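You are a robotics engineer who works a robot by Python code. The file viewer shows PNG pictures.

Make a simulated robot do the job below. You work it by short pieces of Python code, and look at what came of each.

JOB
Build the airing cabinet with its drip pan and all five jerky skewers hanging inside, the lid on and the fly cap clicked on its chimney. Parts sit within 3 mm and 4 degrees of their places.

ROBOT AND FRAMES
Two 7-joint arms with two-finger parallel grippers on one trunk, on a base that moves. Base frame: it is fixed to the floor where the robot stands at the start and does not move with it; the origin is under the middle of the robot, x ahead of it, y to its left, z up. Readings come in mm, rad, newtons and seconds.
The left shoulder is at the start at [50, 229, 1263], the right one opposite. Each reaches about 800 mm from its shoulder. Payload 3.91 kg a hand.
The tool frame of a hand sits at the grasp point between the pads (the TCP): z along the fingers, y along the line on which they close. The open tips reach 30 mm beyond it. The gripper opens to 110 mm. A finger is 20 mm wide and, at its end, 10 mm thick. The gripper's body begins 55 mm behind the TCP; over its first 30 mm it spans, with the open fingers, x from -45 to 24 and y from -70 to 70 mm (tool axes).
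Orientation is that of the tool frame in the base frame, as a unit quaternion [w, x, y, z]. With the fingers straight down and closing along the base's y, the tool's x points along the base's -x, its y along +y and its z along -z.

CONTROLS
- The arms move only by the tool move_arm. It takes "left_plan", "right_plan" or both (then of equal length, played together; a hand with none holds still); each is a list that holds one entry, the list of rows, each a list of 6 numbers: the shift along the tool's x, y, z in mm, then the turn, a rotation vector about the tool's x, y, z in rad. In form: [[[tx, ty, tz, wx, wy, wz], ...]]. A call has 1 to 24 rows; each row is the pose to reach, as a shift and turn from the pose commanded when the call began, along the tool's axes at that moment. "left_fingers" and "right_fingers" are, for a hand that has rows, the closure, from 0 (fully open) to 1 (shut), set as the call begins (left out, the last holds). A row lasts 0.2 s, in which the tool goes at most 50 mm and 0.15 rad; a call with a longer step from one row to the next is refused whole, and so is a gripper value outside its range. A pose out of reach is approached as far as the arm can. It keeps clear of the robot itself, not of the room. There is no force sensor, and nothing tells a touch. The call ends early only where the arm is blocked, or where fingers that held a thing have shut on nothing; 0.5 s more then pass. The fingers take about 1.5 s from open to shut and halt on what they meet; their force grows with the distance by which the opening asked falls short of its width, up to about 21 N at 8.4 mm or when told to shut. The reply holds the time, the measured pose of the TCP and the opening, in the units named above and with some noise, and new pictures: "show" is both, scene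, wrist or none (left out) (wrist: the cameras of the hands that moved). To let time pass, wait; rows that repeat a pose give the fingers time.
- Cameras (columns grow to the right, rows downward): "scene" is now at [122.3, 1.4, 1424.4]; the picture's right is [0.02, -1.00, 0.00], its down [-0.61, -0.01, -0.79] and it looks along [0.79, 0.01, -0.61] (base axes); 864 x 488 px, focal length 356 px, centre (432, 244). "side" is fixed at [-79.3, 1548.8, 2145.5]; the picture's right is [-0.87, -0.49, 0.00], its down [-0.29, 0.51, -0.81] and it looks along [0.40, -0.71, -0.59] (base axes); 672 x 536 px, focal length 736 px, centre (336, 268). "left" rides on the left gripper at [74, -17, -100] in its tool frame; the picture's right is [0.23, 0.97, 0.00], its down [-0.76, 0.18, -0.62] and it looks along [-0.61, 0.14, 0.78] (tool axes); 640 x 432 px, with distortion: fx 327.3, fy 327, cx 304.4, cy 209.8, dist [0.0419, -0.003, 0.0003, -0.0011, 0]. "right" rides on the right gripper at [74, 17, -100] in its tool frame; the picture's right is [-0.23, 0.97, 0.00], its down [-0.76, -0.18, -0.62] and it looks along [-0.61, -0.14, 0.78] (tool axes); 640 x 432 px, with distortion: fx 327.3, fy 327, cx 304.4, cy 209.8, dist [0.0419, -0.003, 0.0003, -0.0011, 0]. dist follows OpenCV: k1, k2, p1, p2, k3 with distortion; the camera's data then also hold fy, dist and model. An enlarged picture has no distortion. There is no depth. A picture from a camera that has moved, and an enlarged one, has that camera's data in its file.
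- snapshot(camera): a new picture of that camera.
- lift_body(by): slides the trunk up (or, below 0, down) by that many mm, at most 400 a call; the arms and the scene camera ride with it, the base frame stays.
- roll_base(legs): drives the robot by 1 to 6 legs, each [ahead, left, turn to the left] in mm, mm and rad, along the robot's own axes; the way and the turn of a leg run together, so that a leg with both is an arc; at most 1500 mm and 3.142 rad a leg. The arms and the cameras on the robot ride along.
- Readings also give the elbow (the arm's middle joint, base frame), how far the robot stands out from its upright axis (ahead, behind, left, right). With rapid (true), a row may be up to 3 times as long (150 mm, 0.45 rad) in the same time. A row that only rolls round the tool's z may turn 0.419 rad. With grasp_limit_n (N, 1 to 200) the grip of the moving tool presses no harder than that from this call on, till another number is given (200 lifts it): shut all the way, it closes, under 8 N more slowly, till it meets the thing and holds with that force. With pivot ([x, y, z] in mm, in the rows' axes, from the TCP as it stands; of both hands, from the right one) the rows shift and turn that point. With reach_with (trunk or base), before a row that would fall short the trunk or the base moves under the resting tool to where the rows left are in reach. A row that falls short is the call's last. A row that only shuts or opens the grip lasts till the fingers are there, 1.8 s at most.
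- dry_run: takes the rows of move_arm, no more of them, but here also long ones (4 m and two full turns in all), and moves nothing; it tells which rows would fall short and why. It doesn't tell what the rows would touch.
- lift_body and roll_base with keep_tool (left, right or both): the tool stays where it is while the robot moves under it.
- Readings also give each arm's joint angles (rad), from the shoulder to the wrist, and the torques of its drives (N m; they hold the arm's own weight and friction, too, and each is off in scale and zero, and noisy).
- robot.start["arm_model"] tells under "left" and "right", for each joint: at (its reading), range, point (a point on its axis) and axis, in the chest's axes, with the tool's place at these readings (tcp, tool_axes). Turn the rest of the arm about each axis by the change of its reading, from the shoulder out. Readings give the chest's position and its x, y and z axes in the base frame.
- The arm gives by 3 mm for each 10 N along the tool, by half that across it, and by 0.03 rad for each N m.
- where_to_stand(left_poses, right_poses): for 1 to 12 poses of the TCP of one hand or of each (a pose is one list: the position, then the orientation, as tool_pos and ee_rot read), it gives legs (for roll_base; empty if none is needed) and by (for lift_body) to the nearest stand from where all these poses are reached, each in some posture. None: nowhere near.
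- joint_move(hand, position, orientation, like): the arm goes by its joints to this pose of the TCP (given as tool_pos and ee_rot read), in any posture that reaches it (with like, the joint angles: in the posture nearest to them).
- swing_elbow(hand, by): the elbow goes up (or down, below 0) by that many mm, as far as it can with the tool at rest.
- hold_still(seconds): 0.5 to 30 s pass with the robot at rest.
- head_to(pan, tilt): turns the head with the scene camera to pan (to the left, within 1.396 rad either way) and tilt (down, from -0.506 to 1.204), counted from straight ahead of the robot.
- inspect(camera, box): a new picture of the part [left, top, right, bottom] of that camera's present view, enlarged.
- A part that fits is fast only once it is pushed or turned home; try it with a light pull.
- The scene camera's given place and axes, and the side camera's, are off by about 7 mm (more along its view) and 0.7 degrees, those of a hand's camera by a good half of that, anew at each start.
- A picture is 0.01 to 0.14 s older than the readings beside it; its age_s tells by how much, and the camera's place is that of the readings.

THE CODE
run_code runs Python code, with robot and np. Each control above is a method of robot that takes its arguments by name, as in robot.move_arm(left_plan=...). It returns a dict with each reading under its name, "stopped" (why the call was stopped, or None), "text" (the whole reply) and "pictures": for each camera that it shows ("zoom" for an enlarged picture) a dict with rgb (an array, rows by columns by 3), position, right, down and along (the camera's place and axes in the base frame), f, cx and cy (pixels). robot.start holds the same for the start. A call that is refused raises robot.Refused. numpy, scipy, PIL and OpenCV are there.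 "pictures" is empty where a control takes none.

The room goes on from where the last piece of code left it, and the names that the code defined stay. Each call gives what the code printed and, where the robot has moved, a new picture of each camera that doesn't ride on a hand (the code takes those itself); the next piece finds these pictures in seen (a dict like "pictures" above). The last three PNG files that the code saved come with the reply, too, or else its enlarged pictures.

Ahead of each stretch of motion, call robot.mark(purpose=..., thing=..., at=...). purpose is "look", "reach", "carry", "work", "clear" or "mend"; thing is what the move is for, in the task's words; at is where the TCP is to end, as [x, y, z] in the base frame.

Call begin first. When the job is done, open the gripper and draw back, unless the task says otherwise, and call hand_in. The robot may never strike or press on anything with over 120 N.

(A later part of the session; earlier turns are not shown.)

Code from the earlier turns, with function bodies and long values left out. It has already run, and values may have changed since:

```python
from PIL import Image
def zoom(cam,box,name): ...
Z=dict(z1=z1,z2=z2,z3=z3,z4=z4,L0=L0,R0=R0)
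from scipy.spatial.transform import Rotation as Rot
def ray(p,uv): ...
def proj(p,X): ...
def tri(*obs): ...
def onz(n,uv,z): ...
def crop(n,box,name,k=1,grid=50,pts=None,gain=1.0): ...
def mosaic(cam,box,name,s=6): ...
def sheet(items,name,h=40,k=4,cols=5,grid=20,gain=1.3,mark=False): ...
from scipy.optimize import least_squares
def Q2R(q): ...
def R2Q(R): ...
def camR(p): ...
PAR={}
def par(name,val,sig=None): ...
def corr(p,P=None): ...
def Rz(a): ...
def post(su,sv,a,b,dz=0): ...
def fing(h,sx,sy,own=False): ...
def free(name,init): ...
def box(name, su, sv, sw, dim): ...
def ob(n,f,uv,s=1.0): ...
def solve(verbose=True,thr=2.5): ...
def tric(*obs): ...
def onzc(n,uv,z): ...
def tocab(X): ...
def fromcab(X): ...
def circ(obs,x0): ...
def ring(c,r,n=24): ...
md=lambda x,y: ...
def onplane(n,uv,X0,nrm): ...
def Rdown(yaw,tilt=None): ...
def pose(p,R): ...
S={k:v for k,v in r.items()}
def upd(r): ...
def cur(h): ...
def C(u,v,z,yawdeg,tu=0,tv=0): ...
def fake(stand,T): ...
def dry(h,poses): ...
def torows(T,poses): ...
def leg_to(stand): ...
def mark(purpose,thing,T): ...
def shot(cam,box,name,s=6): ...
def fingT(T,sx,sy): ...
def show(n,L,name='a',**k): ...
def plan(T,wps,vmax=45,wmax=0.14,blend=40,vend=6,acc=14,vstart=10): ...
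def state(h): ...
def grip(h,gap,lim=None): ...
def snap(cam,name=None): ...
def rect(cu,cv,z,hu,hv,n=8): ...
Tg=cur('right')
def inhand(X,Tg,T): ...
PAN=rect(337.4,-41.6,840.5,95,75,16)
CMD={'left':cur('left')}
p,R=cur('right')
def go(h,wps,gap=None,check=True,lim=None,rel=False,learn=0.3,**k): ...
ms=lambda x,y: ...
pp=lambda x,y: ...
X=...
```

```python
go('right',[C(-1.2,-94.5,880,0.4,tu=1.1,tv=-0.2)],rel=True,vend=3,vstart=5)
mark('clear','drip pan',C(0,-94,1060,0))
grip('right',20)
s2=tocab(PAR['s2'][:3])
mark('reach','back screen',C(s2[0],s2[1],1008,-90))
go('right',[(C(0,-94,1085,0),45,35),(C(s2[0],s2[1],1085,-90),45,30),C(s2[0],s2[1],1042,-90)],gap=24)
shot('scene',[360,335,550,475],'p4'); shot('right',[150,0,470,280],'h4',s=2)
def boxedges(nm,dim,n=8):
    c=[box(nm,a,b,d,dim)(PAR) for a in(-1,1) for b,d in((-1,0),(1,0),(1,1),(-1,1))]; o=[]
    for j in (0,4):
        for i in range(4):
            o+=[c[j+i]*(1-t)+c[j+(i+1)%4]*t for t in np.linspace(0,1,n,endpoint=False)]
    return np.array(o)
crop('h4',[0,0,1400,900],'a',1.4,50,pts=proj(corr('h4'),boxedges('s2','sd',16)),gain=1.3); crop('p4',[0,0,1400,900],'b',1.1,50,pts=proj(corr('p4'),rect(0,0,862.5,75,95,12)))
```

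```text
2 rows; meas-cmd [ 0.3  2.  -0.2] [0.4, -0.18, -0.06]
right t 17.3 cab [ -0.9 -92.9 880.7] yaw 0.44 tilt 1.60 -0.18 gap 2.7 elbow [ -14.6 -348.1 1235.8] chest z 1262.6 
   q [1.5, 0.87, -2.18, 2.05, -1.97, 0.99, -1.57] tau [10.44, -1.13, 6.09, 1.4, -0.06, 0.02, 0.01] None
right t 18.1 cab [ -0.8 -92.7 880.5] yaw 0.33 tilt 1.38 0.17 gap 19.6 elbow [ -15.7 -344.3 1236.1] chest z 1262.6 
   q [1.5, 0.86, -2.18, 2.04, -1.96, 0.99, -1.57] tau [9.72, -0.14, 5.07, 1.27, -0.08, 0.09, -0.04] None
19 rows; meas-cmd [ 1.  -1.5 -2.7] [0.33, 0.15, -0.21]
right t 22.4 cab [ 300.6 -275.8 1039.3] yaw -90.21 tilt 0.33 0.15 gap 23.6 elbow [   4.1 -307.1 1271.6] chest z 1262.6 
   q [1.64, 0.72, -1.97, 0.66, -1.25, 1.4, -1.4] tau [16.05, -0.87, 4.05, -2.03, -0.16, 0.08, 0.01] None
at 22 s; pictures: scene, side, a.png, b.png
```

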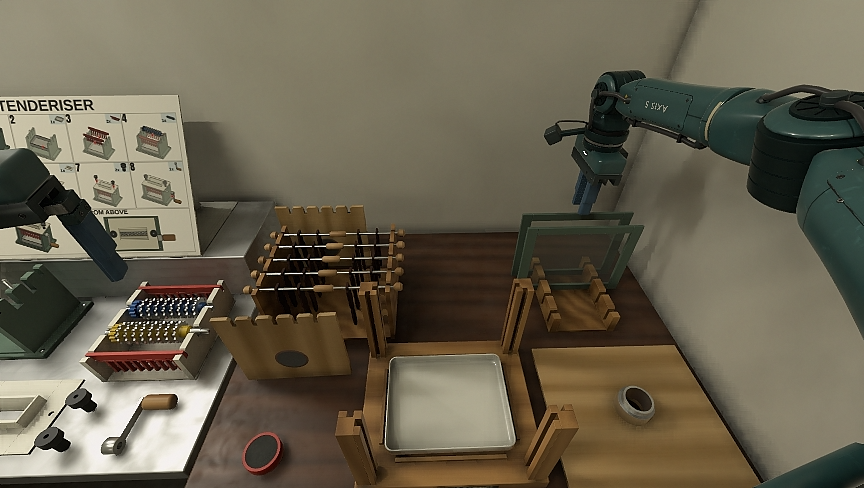

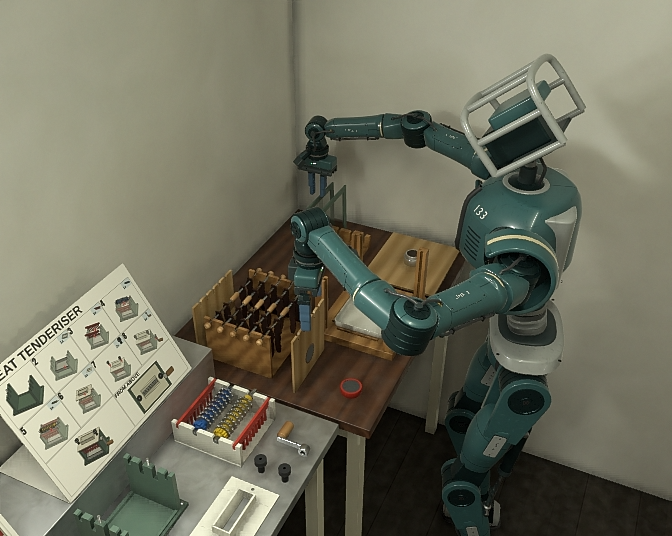

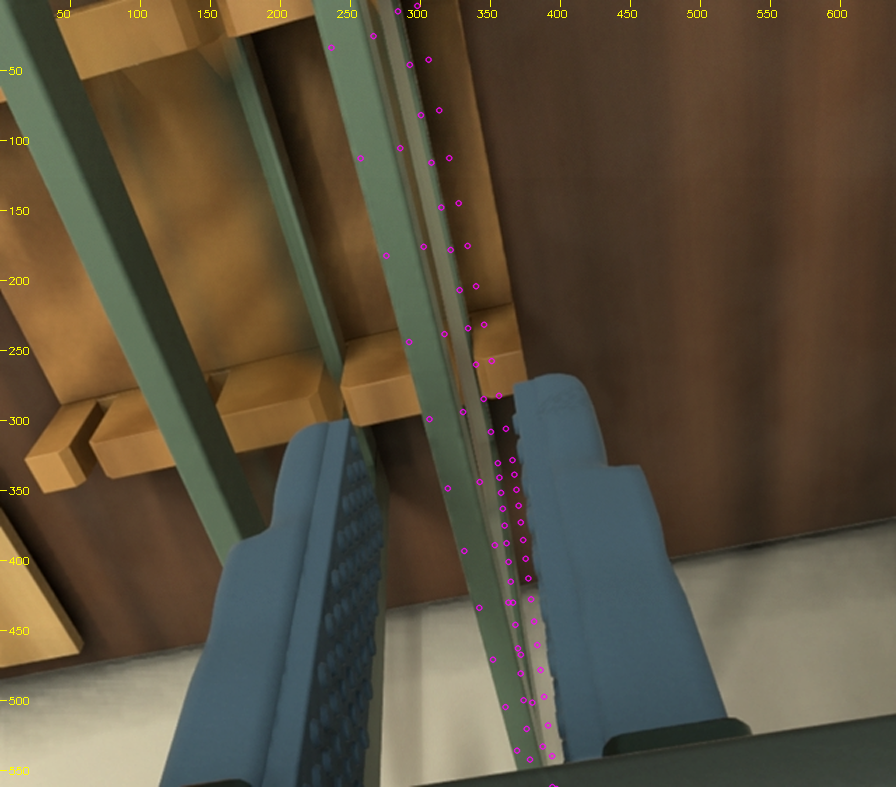

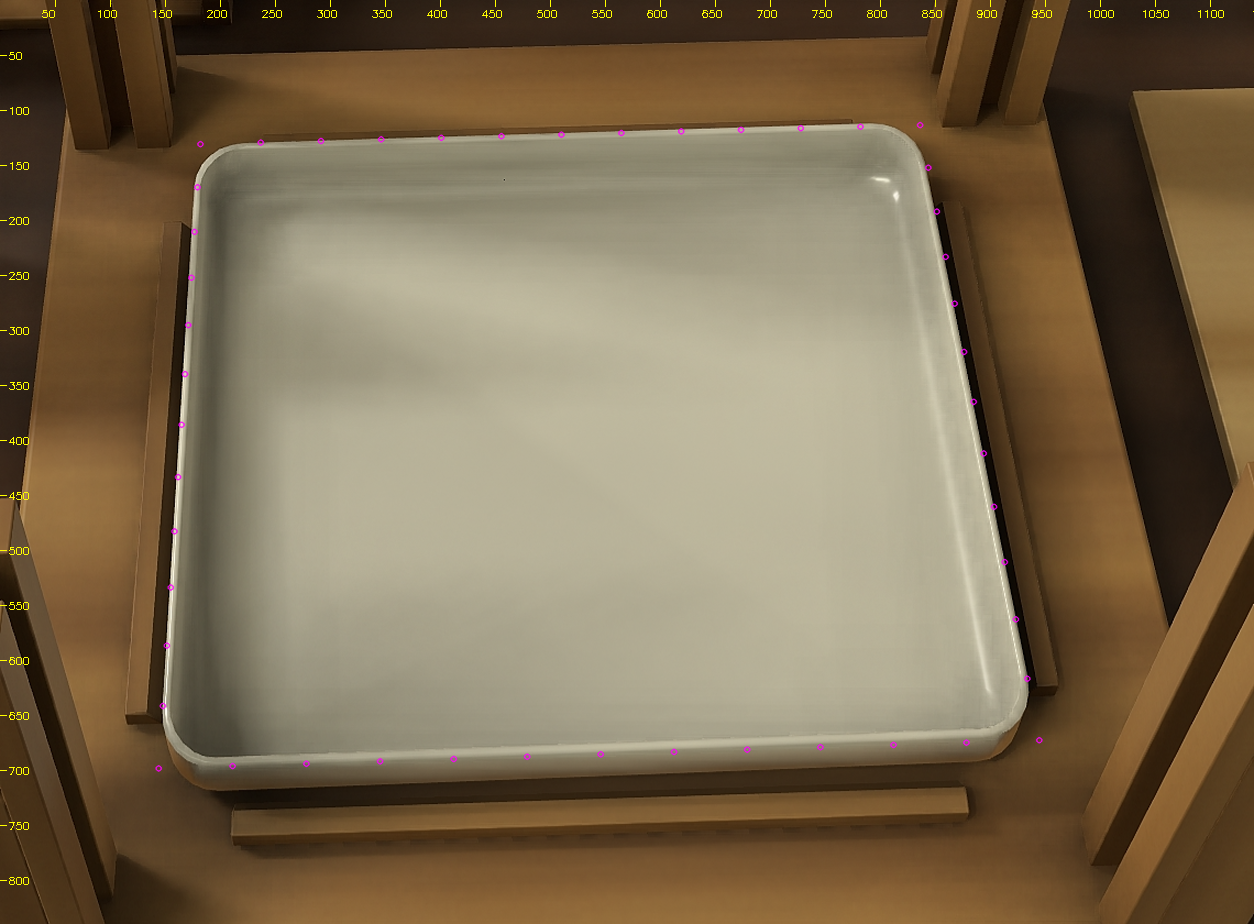

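```python
shot('side',[320,270,432,359],'d4'); Z['d4']['shot']='side0'
crop('d4',[0,50,560,450],'a',2.4,50,pts=proj(corr('d4'),rect(0,0,862.5,75,95,12)))
for uv in [(265,142),(835,125),(230,764),(960,737),(193,210),(163,690),(930,180),(1024,660)]: print(tocab(onzc('p4',pp(*uv),862.5)))
for uv in [(345,44),(540,40),(345,549),(890,537),(304,90),(312,500),(868,200),(930,490)]: print(tocab(onzc('p1',np.array(uv)/1.5,840.5))-[337.4,-41.6,0])
for uv in [(330,60),(500,720),(372,60)]: print('screen top',tocab(onzc('h4',np.array(uv)/1.4,998)))
shot('side',[270,140,382,229],'d5'); Z['d5']['shot']='side0'
def fpts(h):
    p,R=cur(h); g=S[h+'_finger_gap']/2+.6
    return np.array([p+R@[sx*9.9,sy*g,30] for sx in(1,-1) for sy in(1,-1)])
shot('scene',[510,160,654,241],'p5')
a=crop('d5',[150,200,450,450],None,2.6,50,pts=proj(corr('d5'),fpts('right')),gain=1.3); b=crop('p5',[300,150,600,400],None,2.6,50,pts=proj(corr('p5'),fpts('right')),gain=1.3)
Image.fromarray(np.hstack([a,b])).save('b.png')
```

```text
[ 75.   77.9 862.5]
[ 75.5 -72.6 862.5]
[-74.7  79.6 862.5]
[-74.  -78.1 862.5]
[ 55.9  95.6 862.5]
[-59.3  95.1 862.5]
[ 58.8 -94.9 862.5]
[-58.7 -95.2 862.5]
[ 95.8  63.1 840.5]
[ 95.9   8.  840.5]
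[-93.3  67.1 840.5]
[-93.5 -62.9 840.5]
[ 76.   74.9 840.5]
[-77.4  74.7 840.5]
[ 26.  -74.9 840.5]
[-78.7 -74.8 840.5]
screen top [ 296.2 -220.4  998. ]
screen top [ 295.  -347.1  998. ]
screen top [ 301.5 -221.7  998. ]
at 22 s; pictures: a.png, b.png
```

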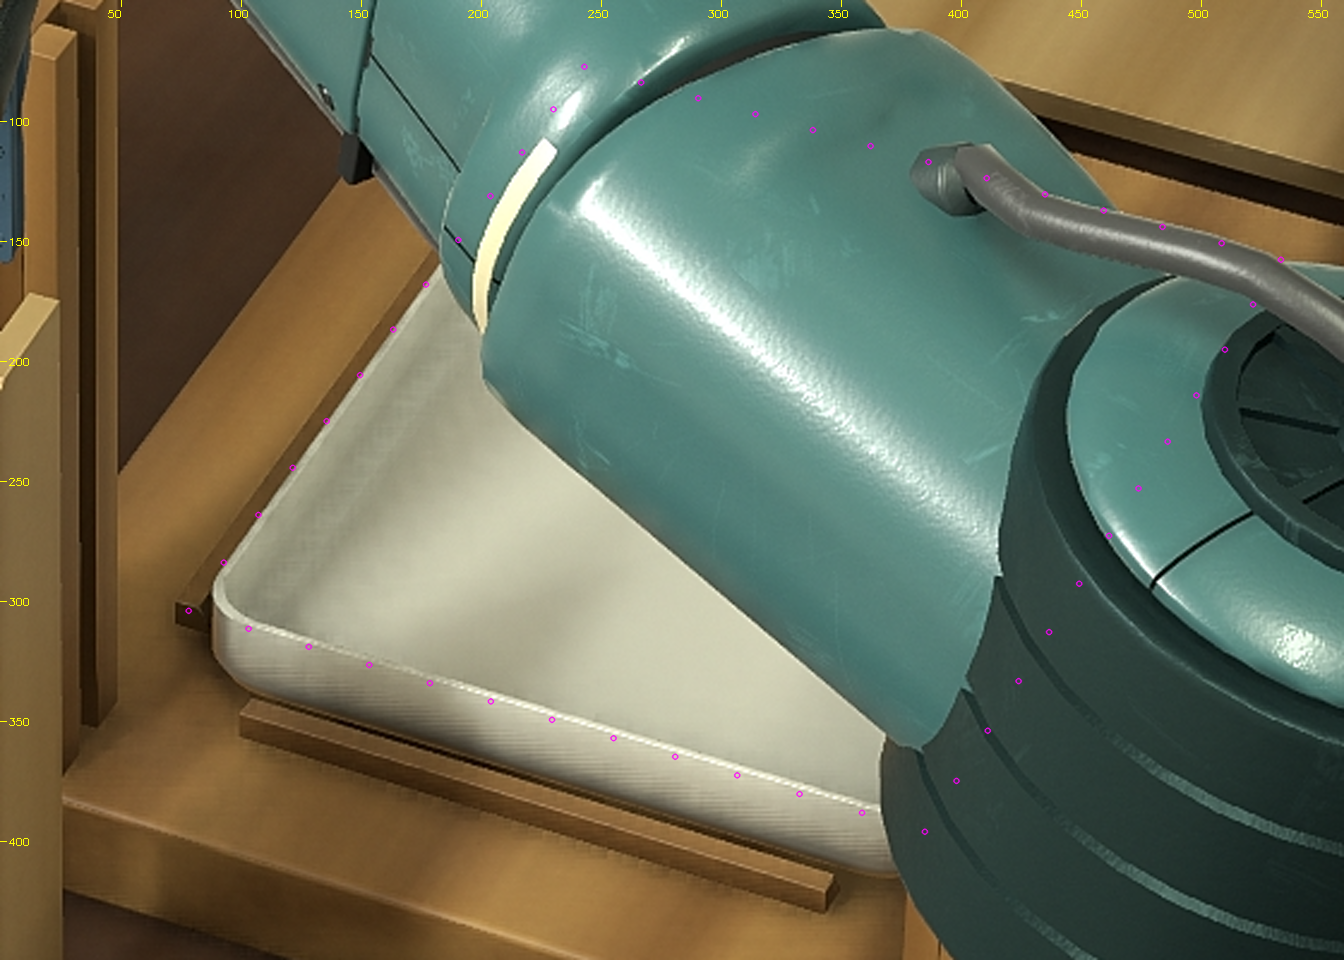

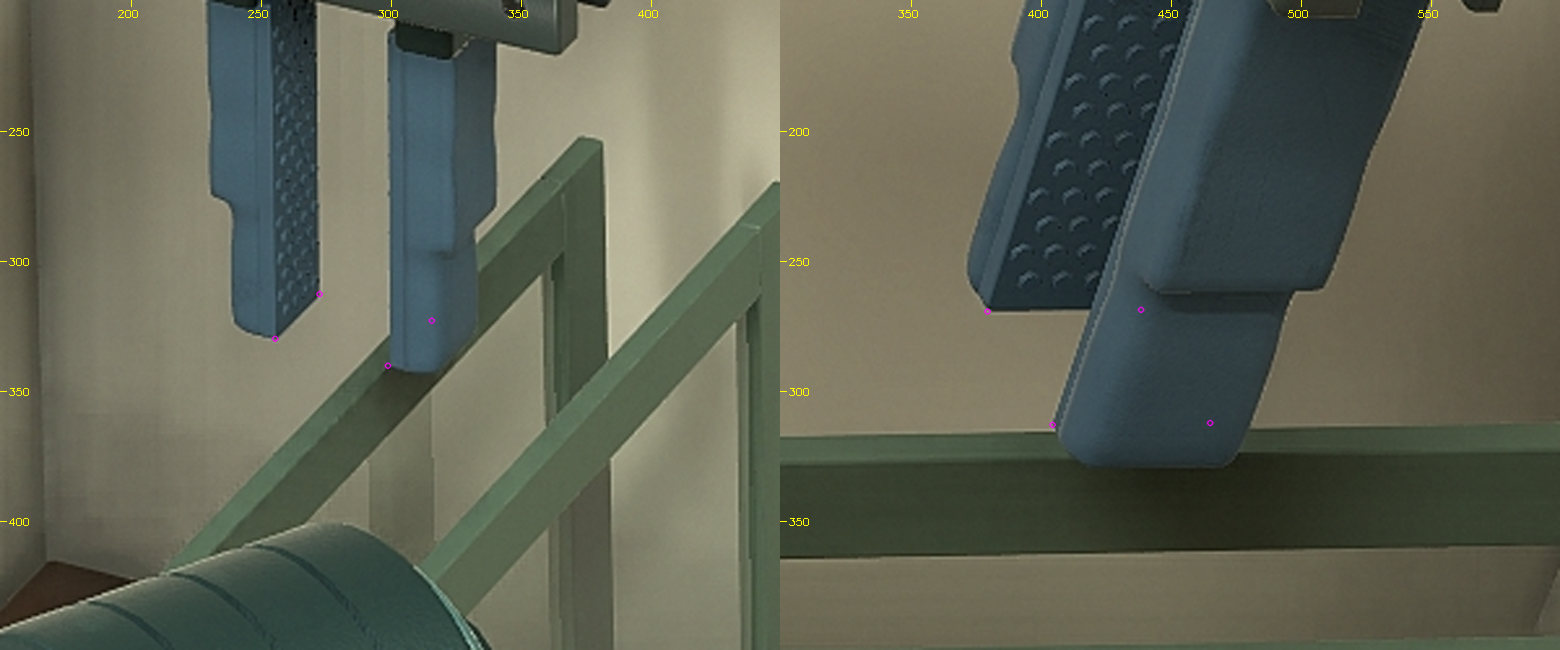

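```python
go('right',[C(299.3,-274.4,1008,-90)],vend=4,rel=True)
grip('right',0); Tg=cur('right')
mark('carry','back screen',C(98,0,1024,-90))
go('right',[(C(299.3,-274.4,1060,-90),22,5),(C(299.3,-274.4,1228,-90),45,28),(C(98,0,1228,-90),45,15),C(98,0,1202,-90)],vstart=6,vend=4)
shot('scene',[330,235,560,316],'q1'); shot('right',[150,0,470,280],'h5',s=2)
def corners(nm,dim,Tg,T,d=1): return inhand([box(nm,a,b,d,dim)(PAR) for a in(-1,1) for b in(1,-1)],Tg,T)
X=corners('s2','sd',Tg,cur('right')); print([tocab(x) for x in X])
def postpts(su,sv): return np.array([post(su,sv,a,b)(PAR) for a,b in[(0,0),(0,26),(9,26),(17,26),(26,26),(26,17),(26,9),(26,0)]])
def postview(n,ps,X=None,h=80,k=4.5,name='a',gain=1.3):
    ims=[]
    for su,sv in ps:
        P=postpts(su,sv); c=proj(corr(n),P.mean(0))[0].round()
        if X is not None: P=np.vstack([P,X])
        H,W=Z[n]['rgb'].shape[:2]; l=min(max(c[0]-h,0),W-2*h); t=min(max(c[1]-h,0),H-2*h)
        ims.append(crop(n,[l,t,l+2*h,t+2*h],None,k,10,pts=proj(corr(n),P),gain=gain)); print(n,su,sv,'origin',l,t)
    im=np.hstack(ims)
    if name: Image.fromarray(im).save(name+'.png')
    return im
postview('q1',[(1,1),(1,-1)],X)
crop('h5',[0,0,1400,900],'b',1.4,50,gain=1.3)
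```

```text
3 rows; meas-cmd [-0.   1.5 -1.2] [0.07, 0.11, -0.36]
right t 23.4 cab [ 298.6 -272.1 1008.7] yaw -90.21 tilt -0.16 0.01 gap 23.6 elbow [   6.6 -307.2 1257.9] chest z 1262.6 
   q [1.59, 0.71, -1.96, 0.66, -1.26, 1.35, -1.39] tau [15.34, -0.55, 4.04, -1.94, -0.14, 0.08, 0.02] None
right t 24.1 cab [ 298.3 -272.1 1008.7] yaw -89.73 tilt -0.24 0.09 gap 5.7 elbow [   6.8 -306.5 1258.3] chest z 1262.5 
   q [1.58, 0.71, -1.96, 0.66, -1.26, 1.35, -1.4] tau [15.55, -1.43, 4.35, -2.58, -0.12, 0.06, -0.05] None
16 rows; meas-cmd [ 1.1 -1.8 -2.6] [-0.16, 0.01, 0.27]
right t 27.8 cab [  99.1   -1.8 1199.4] yaw -89.73 tilt -0.16 0.01 gap 5.7 elbow [ -15.8 -276.3 1398.2] chest z 1262.4 
   q [2.12, 0.59, -1.92, 1.65, -1.12, 1.52, -0.34] tau [13.27, -2.24, 6.78, -3.24, -0.07, 0.24, -0.06] None
[array([  97.8,  106.9, 1017. ]), array([  97.9, -114.5, 1016.7]), array([ 103.5,  106.9, 1017. ]), array([ 103.6, -114.5, 1016.7])]
q1 1 1 origin 160.0 249.0
q1 1 -1 origin 1073.0 229.0
at 28 s; pictures: scene, side, a.png, b.png
```

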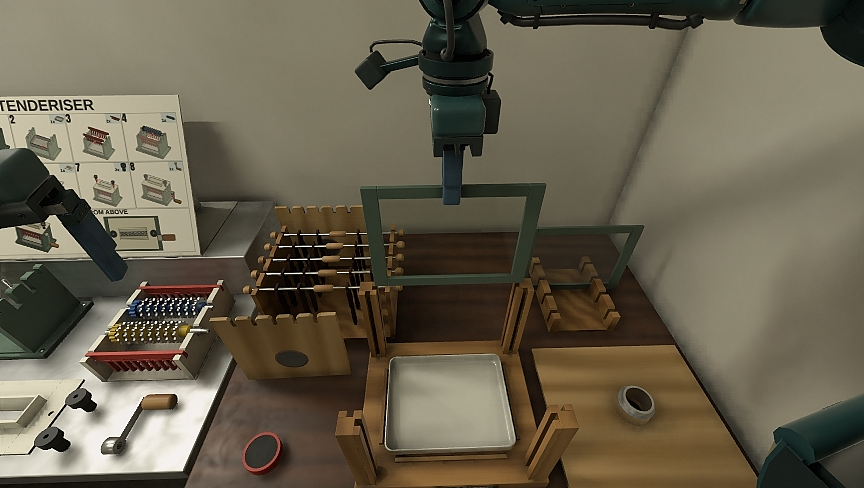

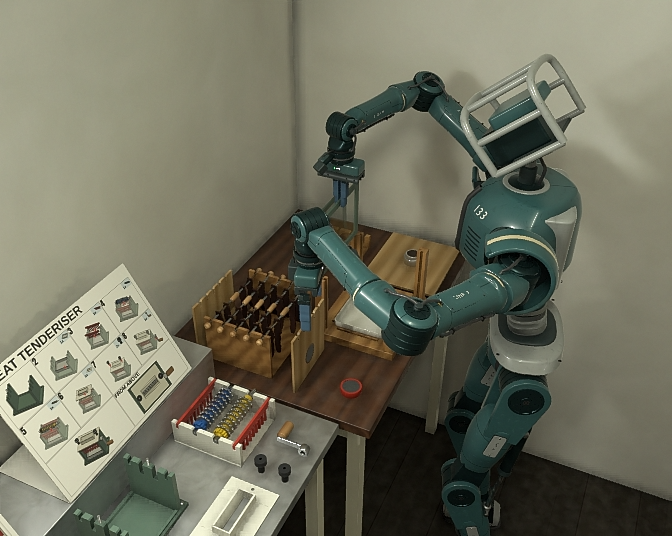

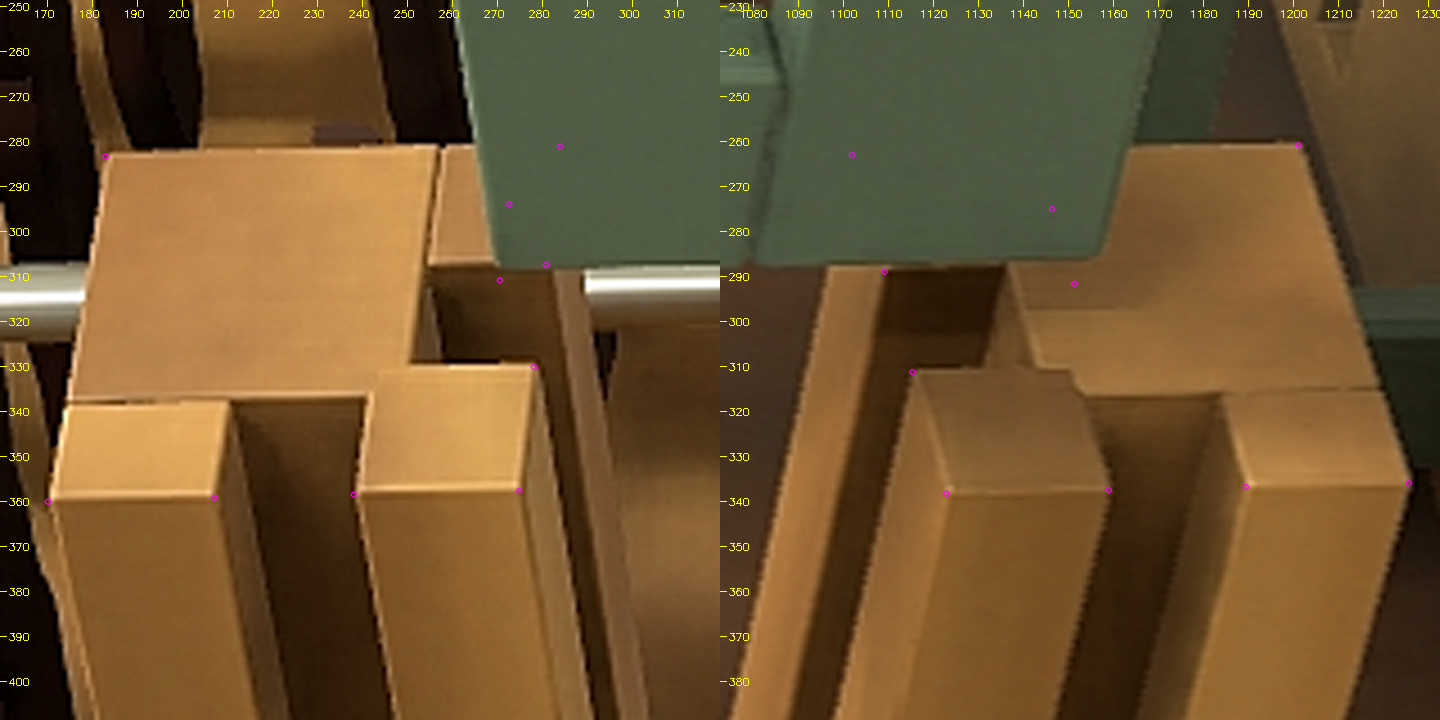

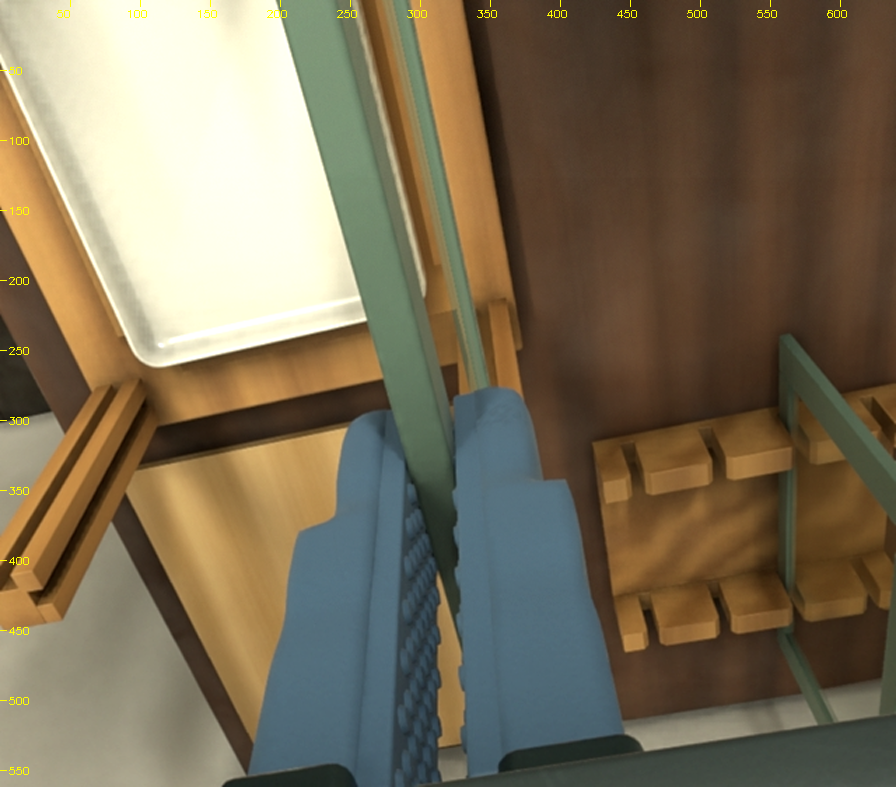

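```python
shot('scene',[330,150,560,231],'q2'); shot('side',[290,170,402,259],'d6'); Z['d6']['shot']='side0'
Xt=corners('s2','sd',Tg,cur('right'),0)
k=lambda x:(lambda P:x)
it=[('q2',proj(corr('q2'),Xt[0])[0]),('q2',proj(corr('q2'),Xt[1])[0]),('d6',proj(corr('d6'),Xt[0])[0]),('d6',proj(corr('d6'),X[1])[0])]
print(it); sheet(it,'a',h=40,k=6,cols=2,grid=10,mark=True)
```

```text
[('q2', array([179.4, 231.3])), ('q2', array([1293.4,  213.7])), ('d6', array([198.1, 294.3])), ('d6', array([402.4, 380.1]))]
at 28 s; pictures: a.png
```

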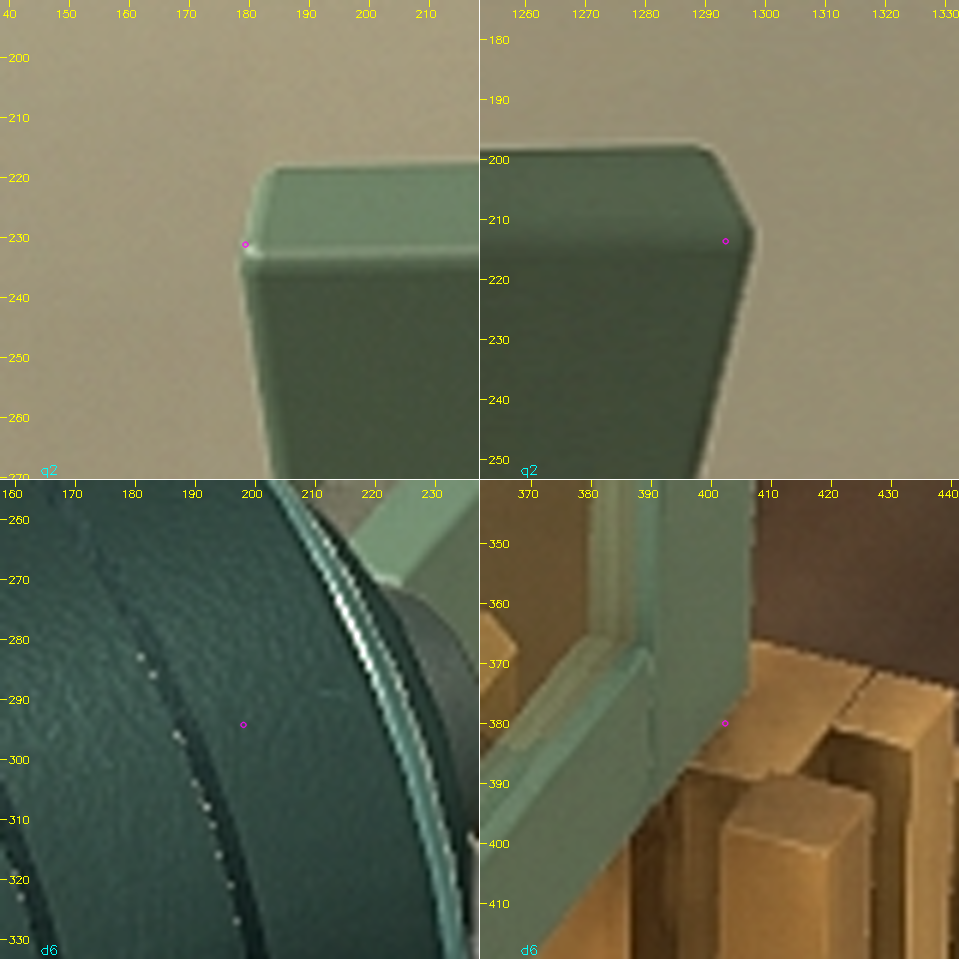

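```python
def fitpanel(h,obs,dim,ang=0,top=10.7,sh=1.0,pri=True):
    """panel frame: origin bottom centre, x thickness, y width, z up; ang: yaw of the panel in the cab frame"""
    p,R=cur(h); R0=Rz(PAR['cab'][3]+ang)
    def un(x): return fromcab(x[:3]),Rz(PAR['cab'][3])@Rot.from_rotvec(x[3:6]).as_matrix()@Rz(ang)
    def res(x):
        o,Rp=un(x); r=[]
        for n,(a,b,c),uv in obs: r+=list(proj(corr(n),o+Rp@[a*dim[0],b*x[7],c*x[6]])[0]-uv)
        r+=[(x[6]-dim[2])/sh,(x[7]-dim[1])/0.2]
        if pri:
            l=Rp.T@(p+R@[0,0,20]-o); ny=Rp.T@R[:,1]
            r+=[l[0]/0.5,(l[2]-x[6]+20-top)/1.0,ny[1]/0.004,ny[2]/0.005]
        return r
    c=tocab(p); s=least_squares(res,[c[0],c[1],c[2]-top-dim[2],0,0,0,dim[2],dim[1]],x_scale=[1,1,1,.01,.01,.01,1,1])
    sd=np.sqrt(np.diag(np.linalg.inv(s.jac.T@s.jac)))
    print('bottom',s.x[:3].round(2).tolist(),'+-',sd[:3].round(2).tolist(),'rot',np.degrees(s.x[3:6]).round(2).tolist(),'H,W',s.x[6:].round(2).tolist(),'\nres',s.fun)
    return un(s.x)
Tp=fitpanel('right',[('q1',(-1,1,0),(269.7,308)),('q1',(-1,-1,0),(1157.3,286)),('q2',(-1,1,1),(178.3,233.5)),('q2',(-1,-1,1),(1298.5,212.5)),('d6',(-1,-1,0),(406.3,374.5))],[3,110.8,170.5])
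print(tocab(tric(('q1',(1157.3,286)),('d6',(406.3,374.5)))[0]))
print('groove centre',PAR['cabd'][:2]-PAR['gr'].mean())
```

```text
bottom [99.22, -4.29, 1020.01] +- [0.4, 0.15, 0.43] rot [0.0, -0.06, 0.19] H,W [169.28, 110.88] 
res [ 0.2  0.3 -0.   0.3  0.  -0.3 -0.1  0.1 -0.7 -0.4 -1.2  0.4  0.2 -0.6  0.4 -0.2]
[  96.3 -115.1 1020.1]
groove centre [ 97.9 117.8]
at 28 s; pictures: none, as the robot has not moved
```

```python
def nudge(h,d,rot=(0,0,0),piv=None,**k):
    p,R=cur(h); Rc=Rz(PAR['cab'][3]); dR=Rot.from_rotvec(Rc@np.radians(rot)).as_matrix()
    piv=p if piv is None else piv
    return go(h,[(piv+dR@(p-piv)+Rc@np.array(d,float),dR@R)],rel=True,learn=0.1,**k)
Tb=cur('right')
nudge('right',[-1.3,4.3,-3.5],[0,0,-0.19],vend=3,vstart=3)
def pc(Tp,dim,c=0): return np.array([Tp[0]+Tp[1]@[a*dim[0],b*dim[1],c*dim[2]] for a in(-1,1) for b in(1,-1)])
SD=[3,110.9,169.4]
X=inhand(pc(Tp,SD),Tb,cur('right')); print(tocab(X.mean(0)))
shot('scene',[330,235,560,316],'q1'); shot('side',[290,170,402,259],'d6'); Z['d6']['shot']='side0'
postview('q1',[(1,1),(1,-1)],X,h=60,k=6); postview('d6',[(1,-1)],X,h=45,k=7,name='b')
print(proj(corr('q1'),X[:2]),proj(corr('d6'),X[:2]))
```

```text
1 rows; meas-cmd [ 1.5 -0.9 -1.1] [-0.11, 0.0, -0.1]
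right t 28.5 cab [  98.5    2.9 1196.6] yaw -90.21 tilt -0.16 0.01 gap 5.7 elbow [ -14.9 -276.9 1395.5] chest z 1262.4 
   q [2.12, 0.58, -1.92, 1.65, -1.13, 1.51, -0.32] tau [13.32, -1.38, 6.71, -2.74, -0.08, 0.18, -0.03] None
[  98.6    0.4 1017.2]
q1 1 1 origin 179.0 269.0
q1 1 -1 origin 1093.0 249.0
d6 1 -1 origin 364.0 341.0
[[ 251.8  315.8]
 [1138.1  299.2]] [[198.6 636.9]
 [404.6 384.8]]
at 28 s; pictures: scene, side, a.png, b.png
```

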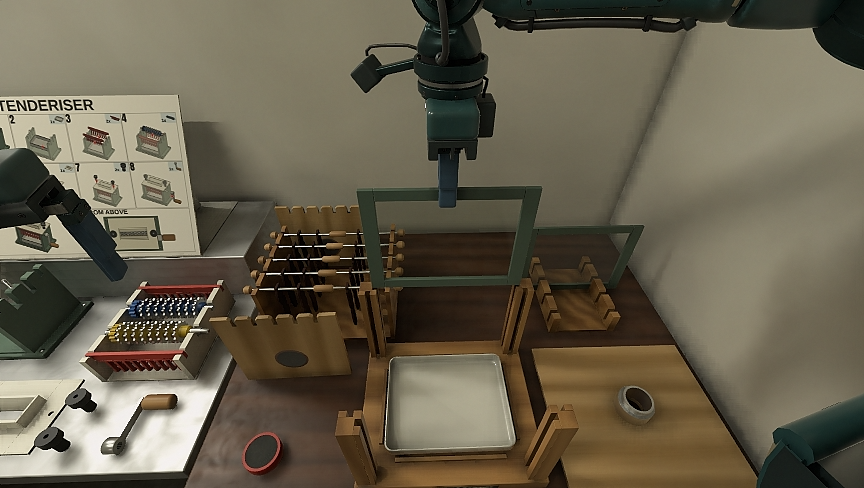

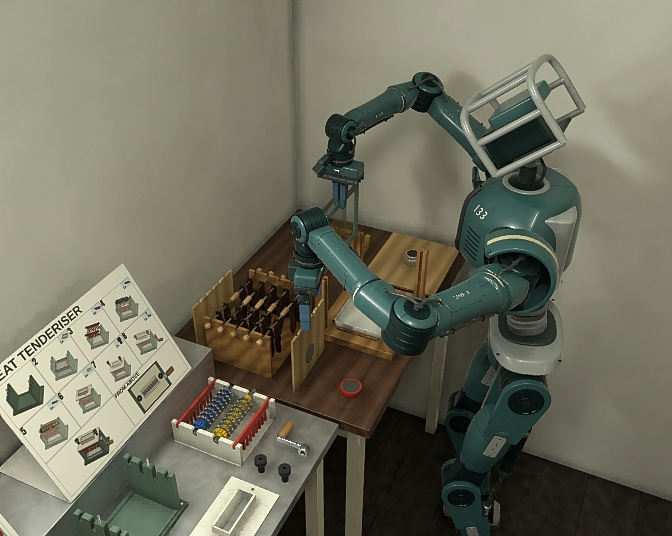

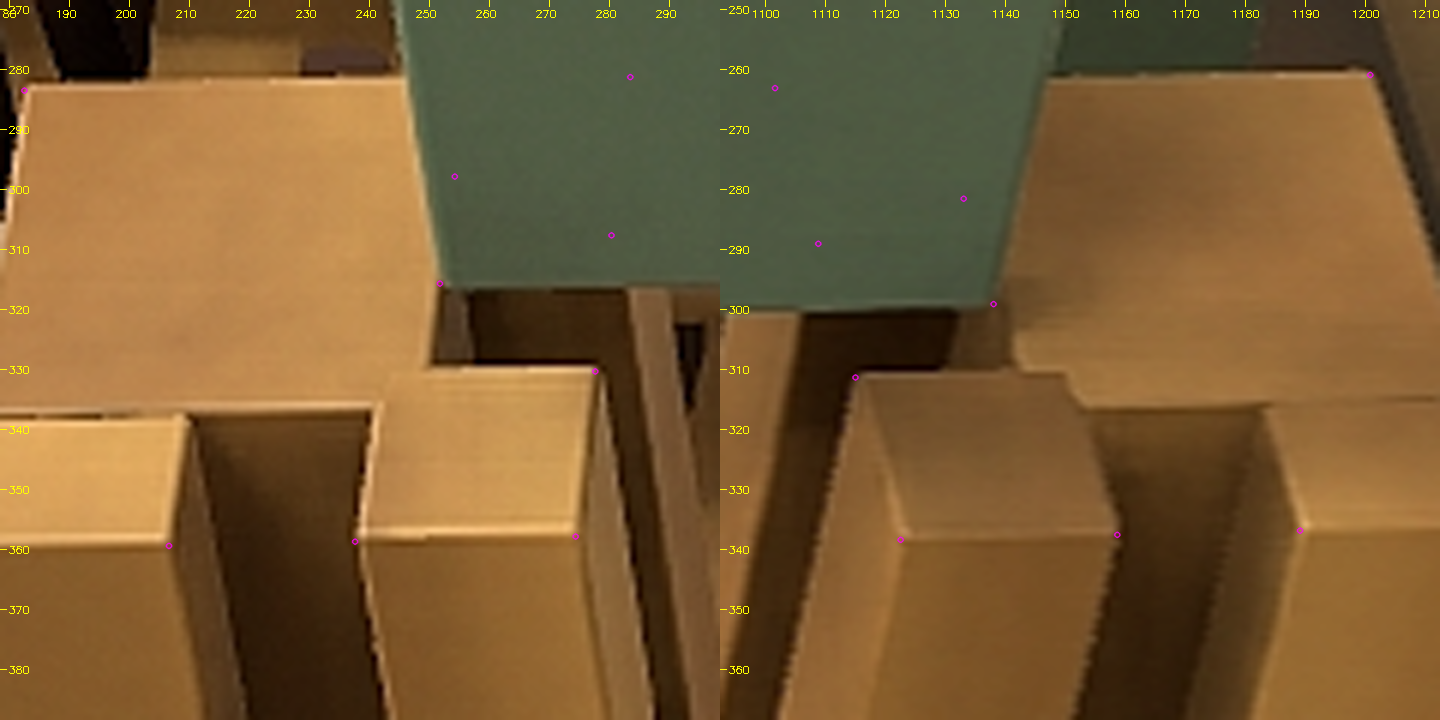

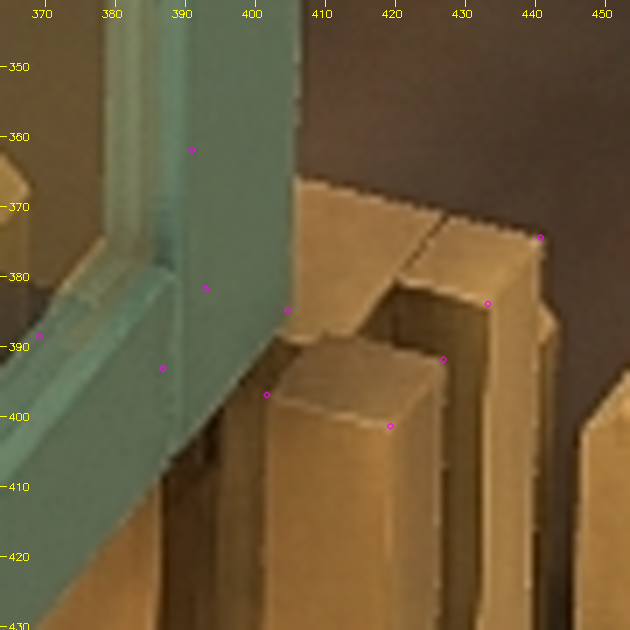

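```python
nudge('right',[-0.4,-0.3,-9],[0,0,0.15],vend=3,vstart=3,acc=2)
X=inhand(pc(Tp,SD),Tb,cur('right')); print(tocab(X.mean(0)))
shot('scene',[330,235,560,316],'q1')
postview('q1',[(1,1),(1,-1)],X,h=60,k=6)
```

```text
3 rows; meas-cmd [-1.3  1.3  0.6] [-0.43, 0.02, -0.41]
right t 29.4 cab [  95.5    4.7 1189.2] yaw -90.38 tilt -0.49 0.02 gap 5.8 elbow [ -14.6 -274.1 1395.4] chest z 1262.4 
   q [2.1, 0.57, -1.93, 1.66, -1.14, 1.5, -0.31] tau [11.83, -1.09, 5.69, -2.47, -0.03, 0.2, -0.06] None
[  95.5    1.2 1009.8]
q1 1 1 origin 180.0 269.0
q1 1 -1 origin 1093.0 249.0
at 29 s; pictures: scene, side, a.png
```

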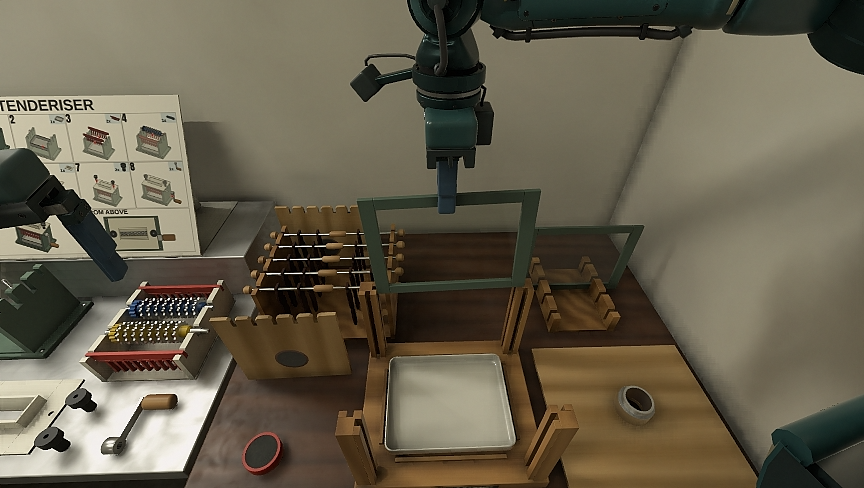

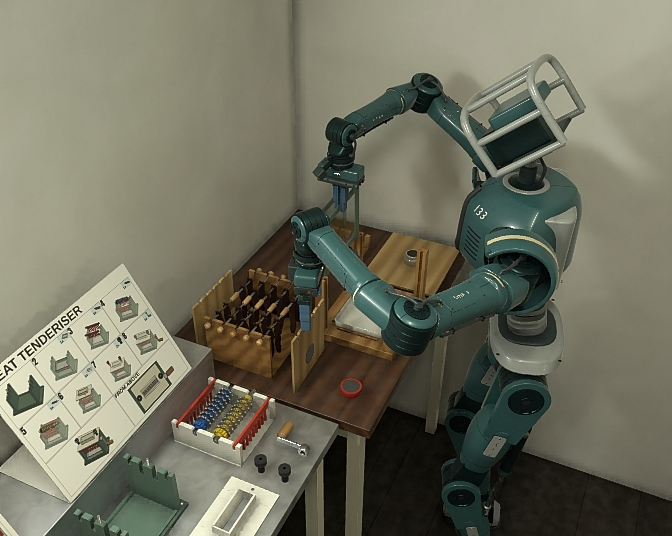

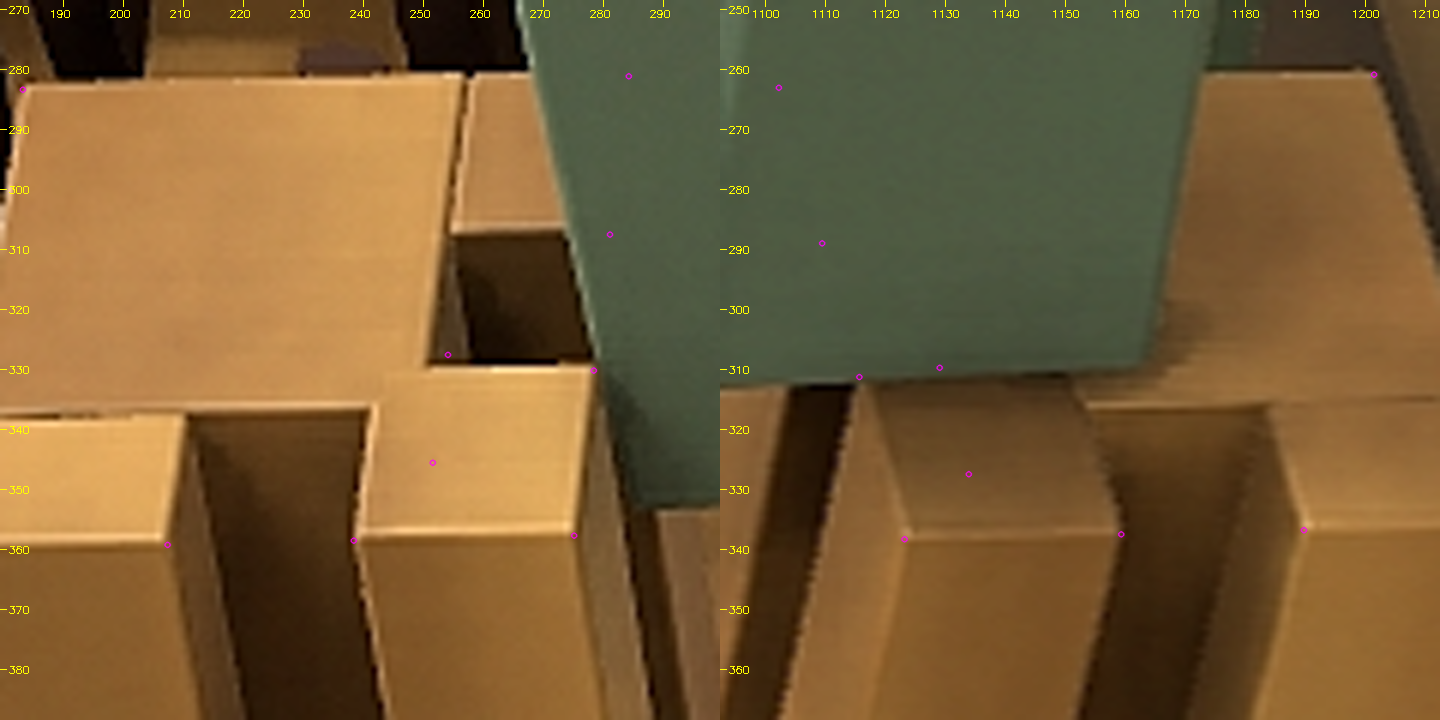

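```python
shot('scene',[330,150,560,231],'q2'); shot('side',[290,170,402,259],'d6'); Z['d6']['shot']='side0'
it=[('q2',(165,298)),('q2',(1268,242)),('d6',(412,385)),('d6',(405,45))]
sheet(it,'a',h=40,k=6,cols=2,grid=10)
print(S['right_joint angles'],S['chest axes'],S['chest position'])
```

```text
[2.105, 0.574, -1.927, 1.665, -1.136, 1.499, -0.309] [[0.94, 0.3411, 0.0], [-0.3411, 0.94, 0.0], [0.0, 0.0, 1.0]] [226.3, 96.4, 1262.4]
at 29 s; pictures: a.png
```

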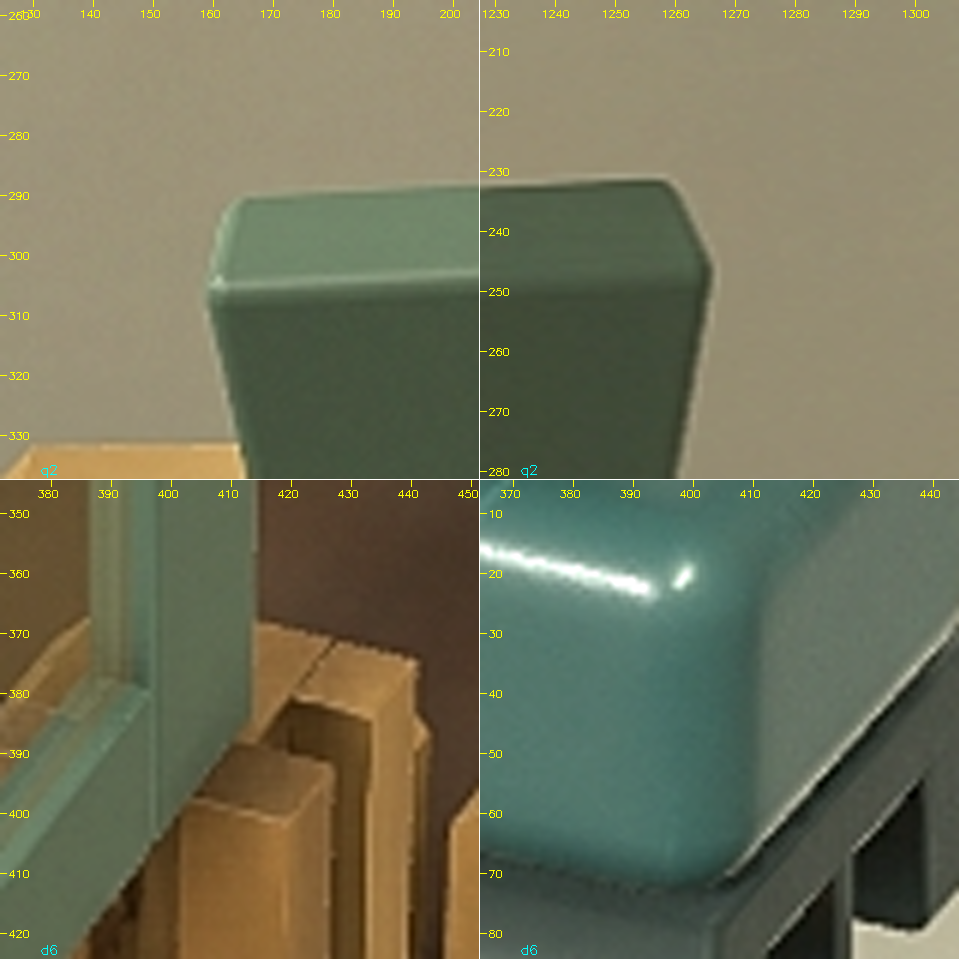

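```python
Tp=fitpanel('right',[('q1',(-1,1,0),(284,353.3)),('q1',(-1,-1,0),(1163,309.5)),('q2',(-1,1,1),(159,306.3)),('q2',(-1,-1,1),(1266.3,246.5)),('d6',(-1,-1,0),(413,384.5))],SD,sh=0.5)
Tb=cur('right'); print([tocab(x) for x in pc(Tp,SD)])
def place(h,Tp,Tb,uvz,ang=0,rot=(0,0,0)):
    Rn=Rz(PAR['cab'][3])@Rot.from_rotvec(np.radians(rot)).as_matrix()@Rz(ang); dR=Rn@Tp[1].T
    return fromcab(uvz)+dR@(Tb[0]-Tp[0]),dR@Tb[1]
def panelnow(h,Tp,Tb,ang=0):
    T=cur(h); o=inhand(Tp[0],Tb,T)[0]; R=T[1]@Tb[1].T@Tp[1]
    print('panel foot',tocab(o),'rot',np.degrees(Rot.from_matrix(Rz(-PAR['cab'][3])@R@Rz(-ang)).as_rotvec()).round(2).tolist()); return o,R
mark('mend','back screen',place('right',Tp,Tb,[97.9,0,1016.5]))
p,R=cur('right')
go('right',[((p+[0,0,8],R),4,3),(place('right',Tp,Tb,[97.9,0,1016.5]),4,0)],rel=True,vstart=3,vend=1.5,acc=1.5,learn=0.3)
X=pc(panelnow('right',Tp,Tb),SD); print(S['right_joint angles'])
shot('scene',[330,235,560,316],'q1'); shot('side',[290,170,402,259],'d6'); Z['d6']['shot']='side0'
postview('q1',[(1,1),(1,-1)],X,h=60,k=6); postview('d6',[(1,-1)],X,h=45,k=7,name='b')
```

```text
bottom [96.93, -6.01, 1009.73] +- [0.36, 0.15, 0.39] rot [-2.65, -0.29, -0.29] H,W [169.28, 110.72] 
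res [ 0.1  0.4 -0.2  0.4 -0.5 -0.2  0.4  0.3 -0.1 -1.1 -0.2 -0.9 -1.3 -0.2 -0.3 -1.1]
[array([  94.5,  104.8, 1004.6]), array([  93.4, -116.8, 1014.8]), array([ 100.5,  104.8, 1004.6]), array([  99.4, -116.8, 1014.9])]
6 rows; meas-cmd [-0.8  0.8  1.1] [-0.11, -0.09, -0.17]
right t 30.9 cab [  97.8    1.9 1196.8] yaw -89.89 tilt 2.44 0.22 gap 5.7 elbow [ -18.4 -282.5 1393.3] chest z 1262.4 
   q [2.1, 0.61, -1.9, 1.67, -1.13, 1.48, -0.34] tau [14.03, -1.86, 7.11, -3.16, 0.03, 0.19, -0.09] None
panel foot [  98.6    0.4 1017. ] rot [0.28, -0.1, 0.19]
[2.103, 0.613, -1.904, 1.67, -1.126, 1.484, -0.335]
q1 1 1 origin 180.0 269.0
q1 1 -1 origin 1093.0 249.0
d6 1 -1 origin 364.0 341.0
at 31 s; pictures: scene, side, a.png, b.png
```

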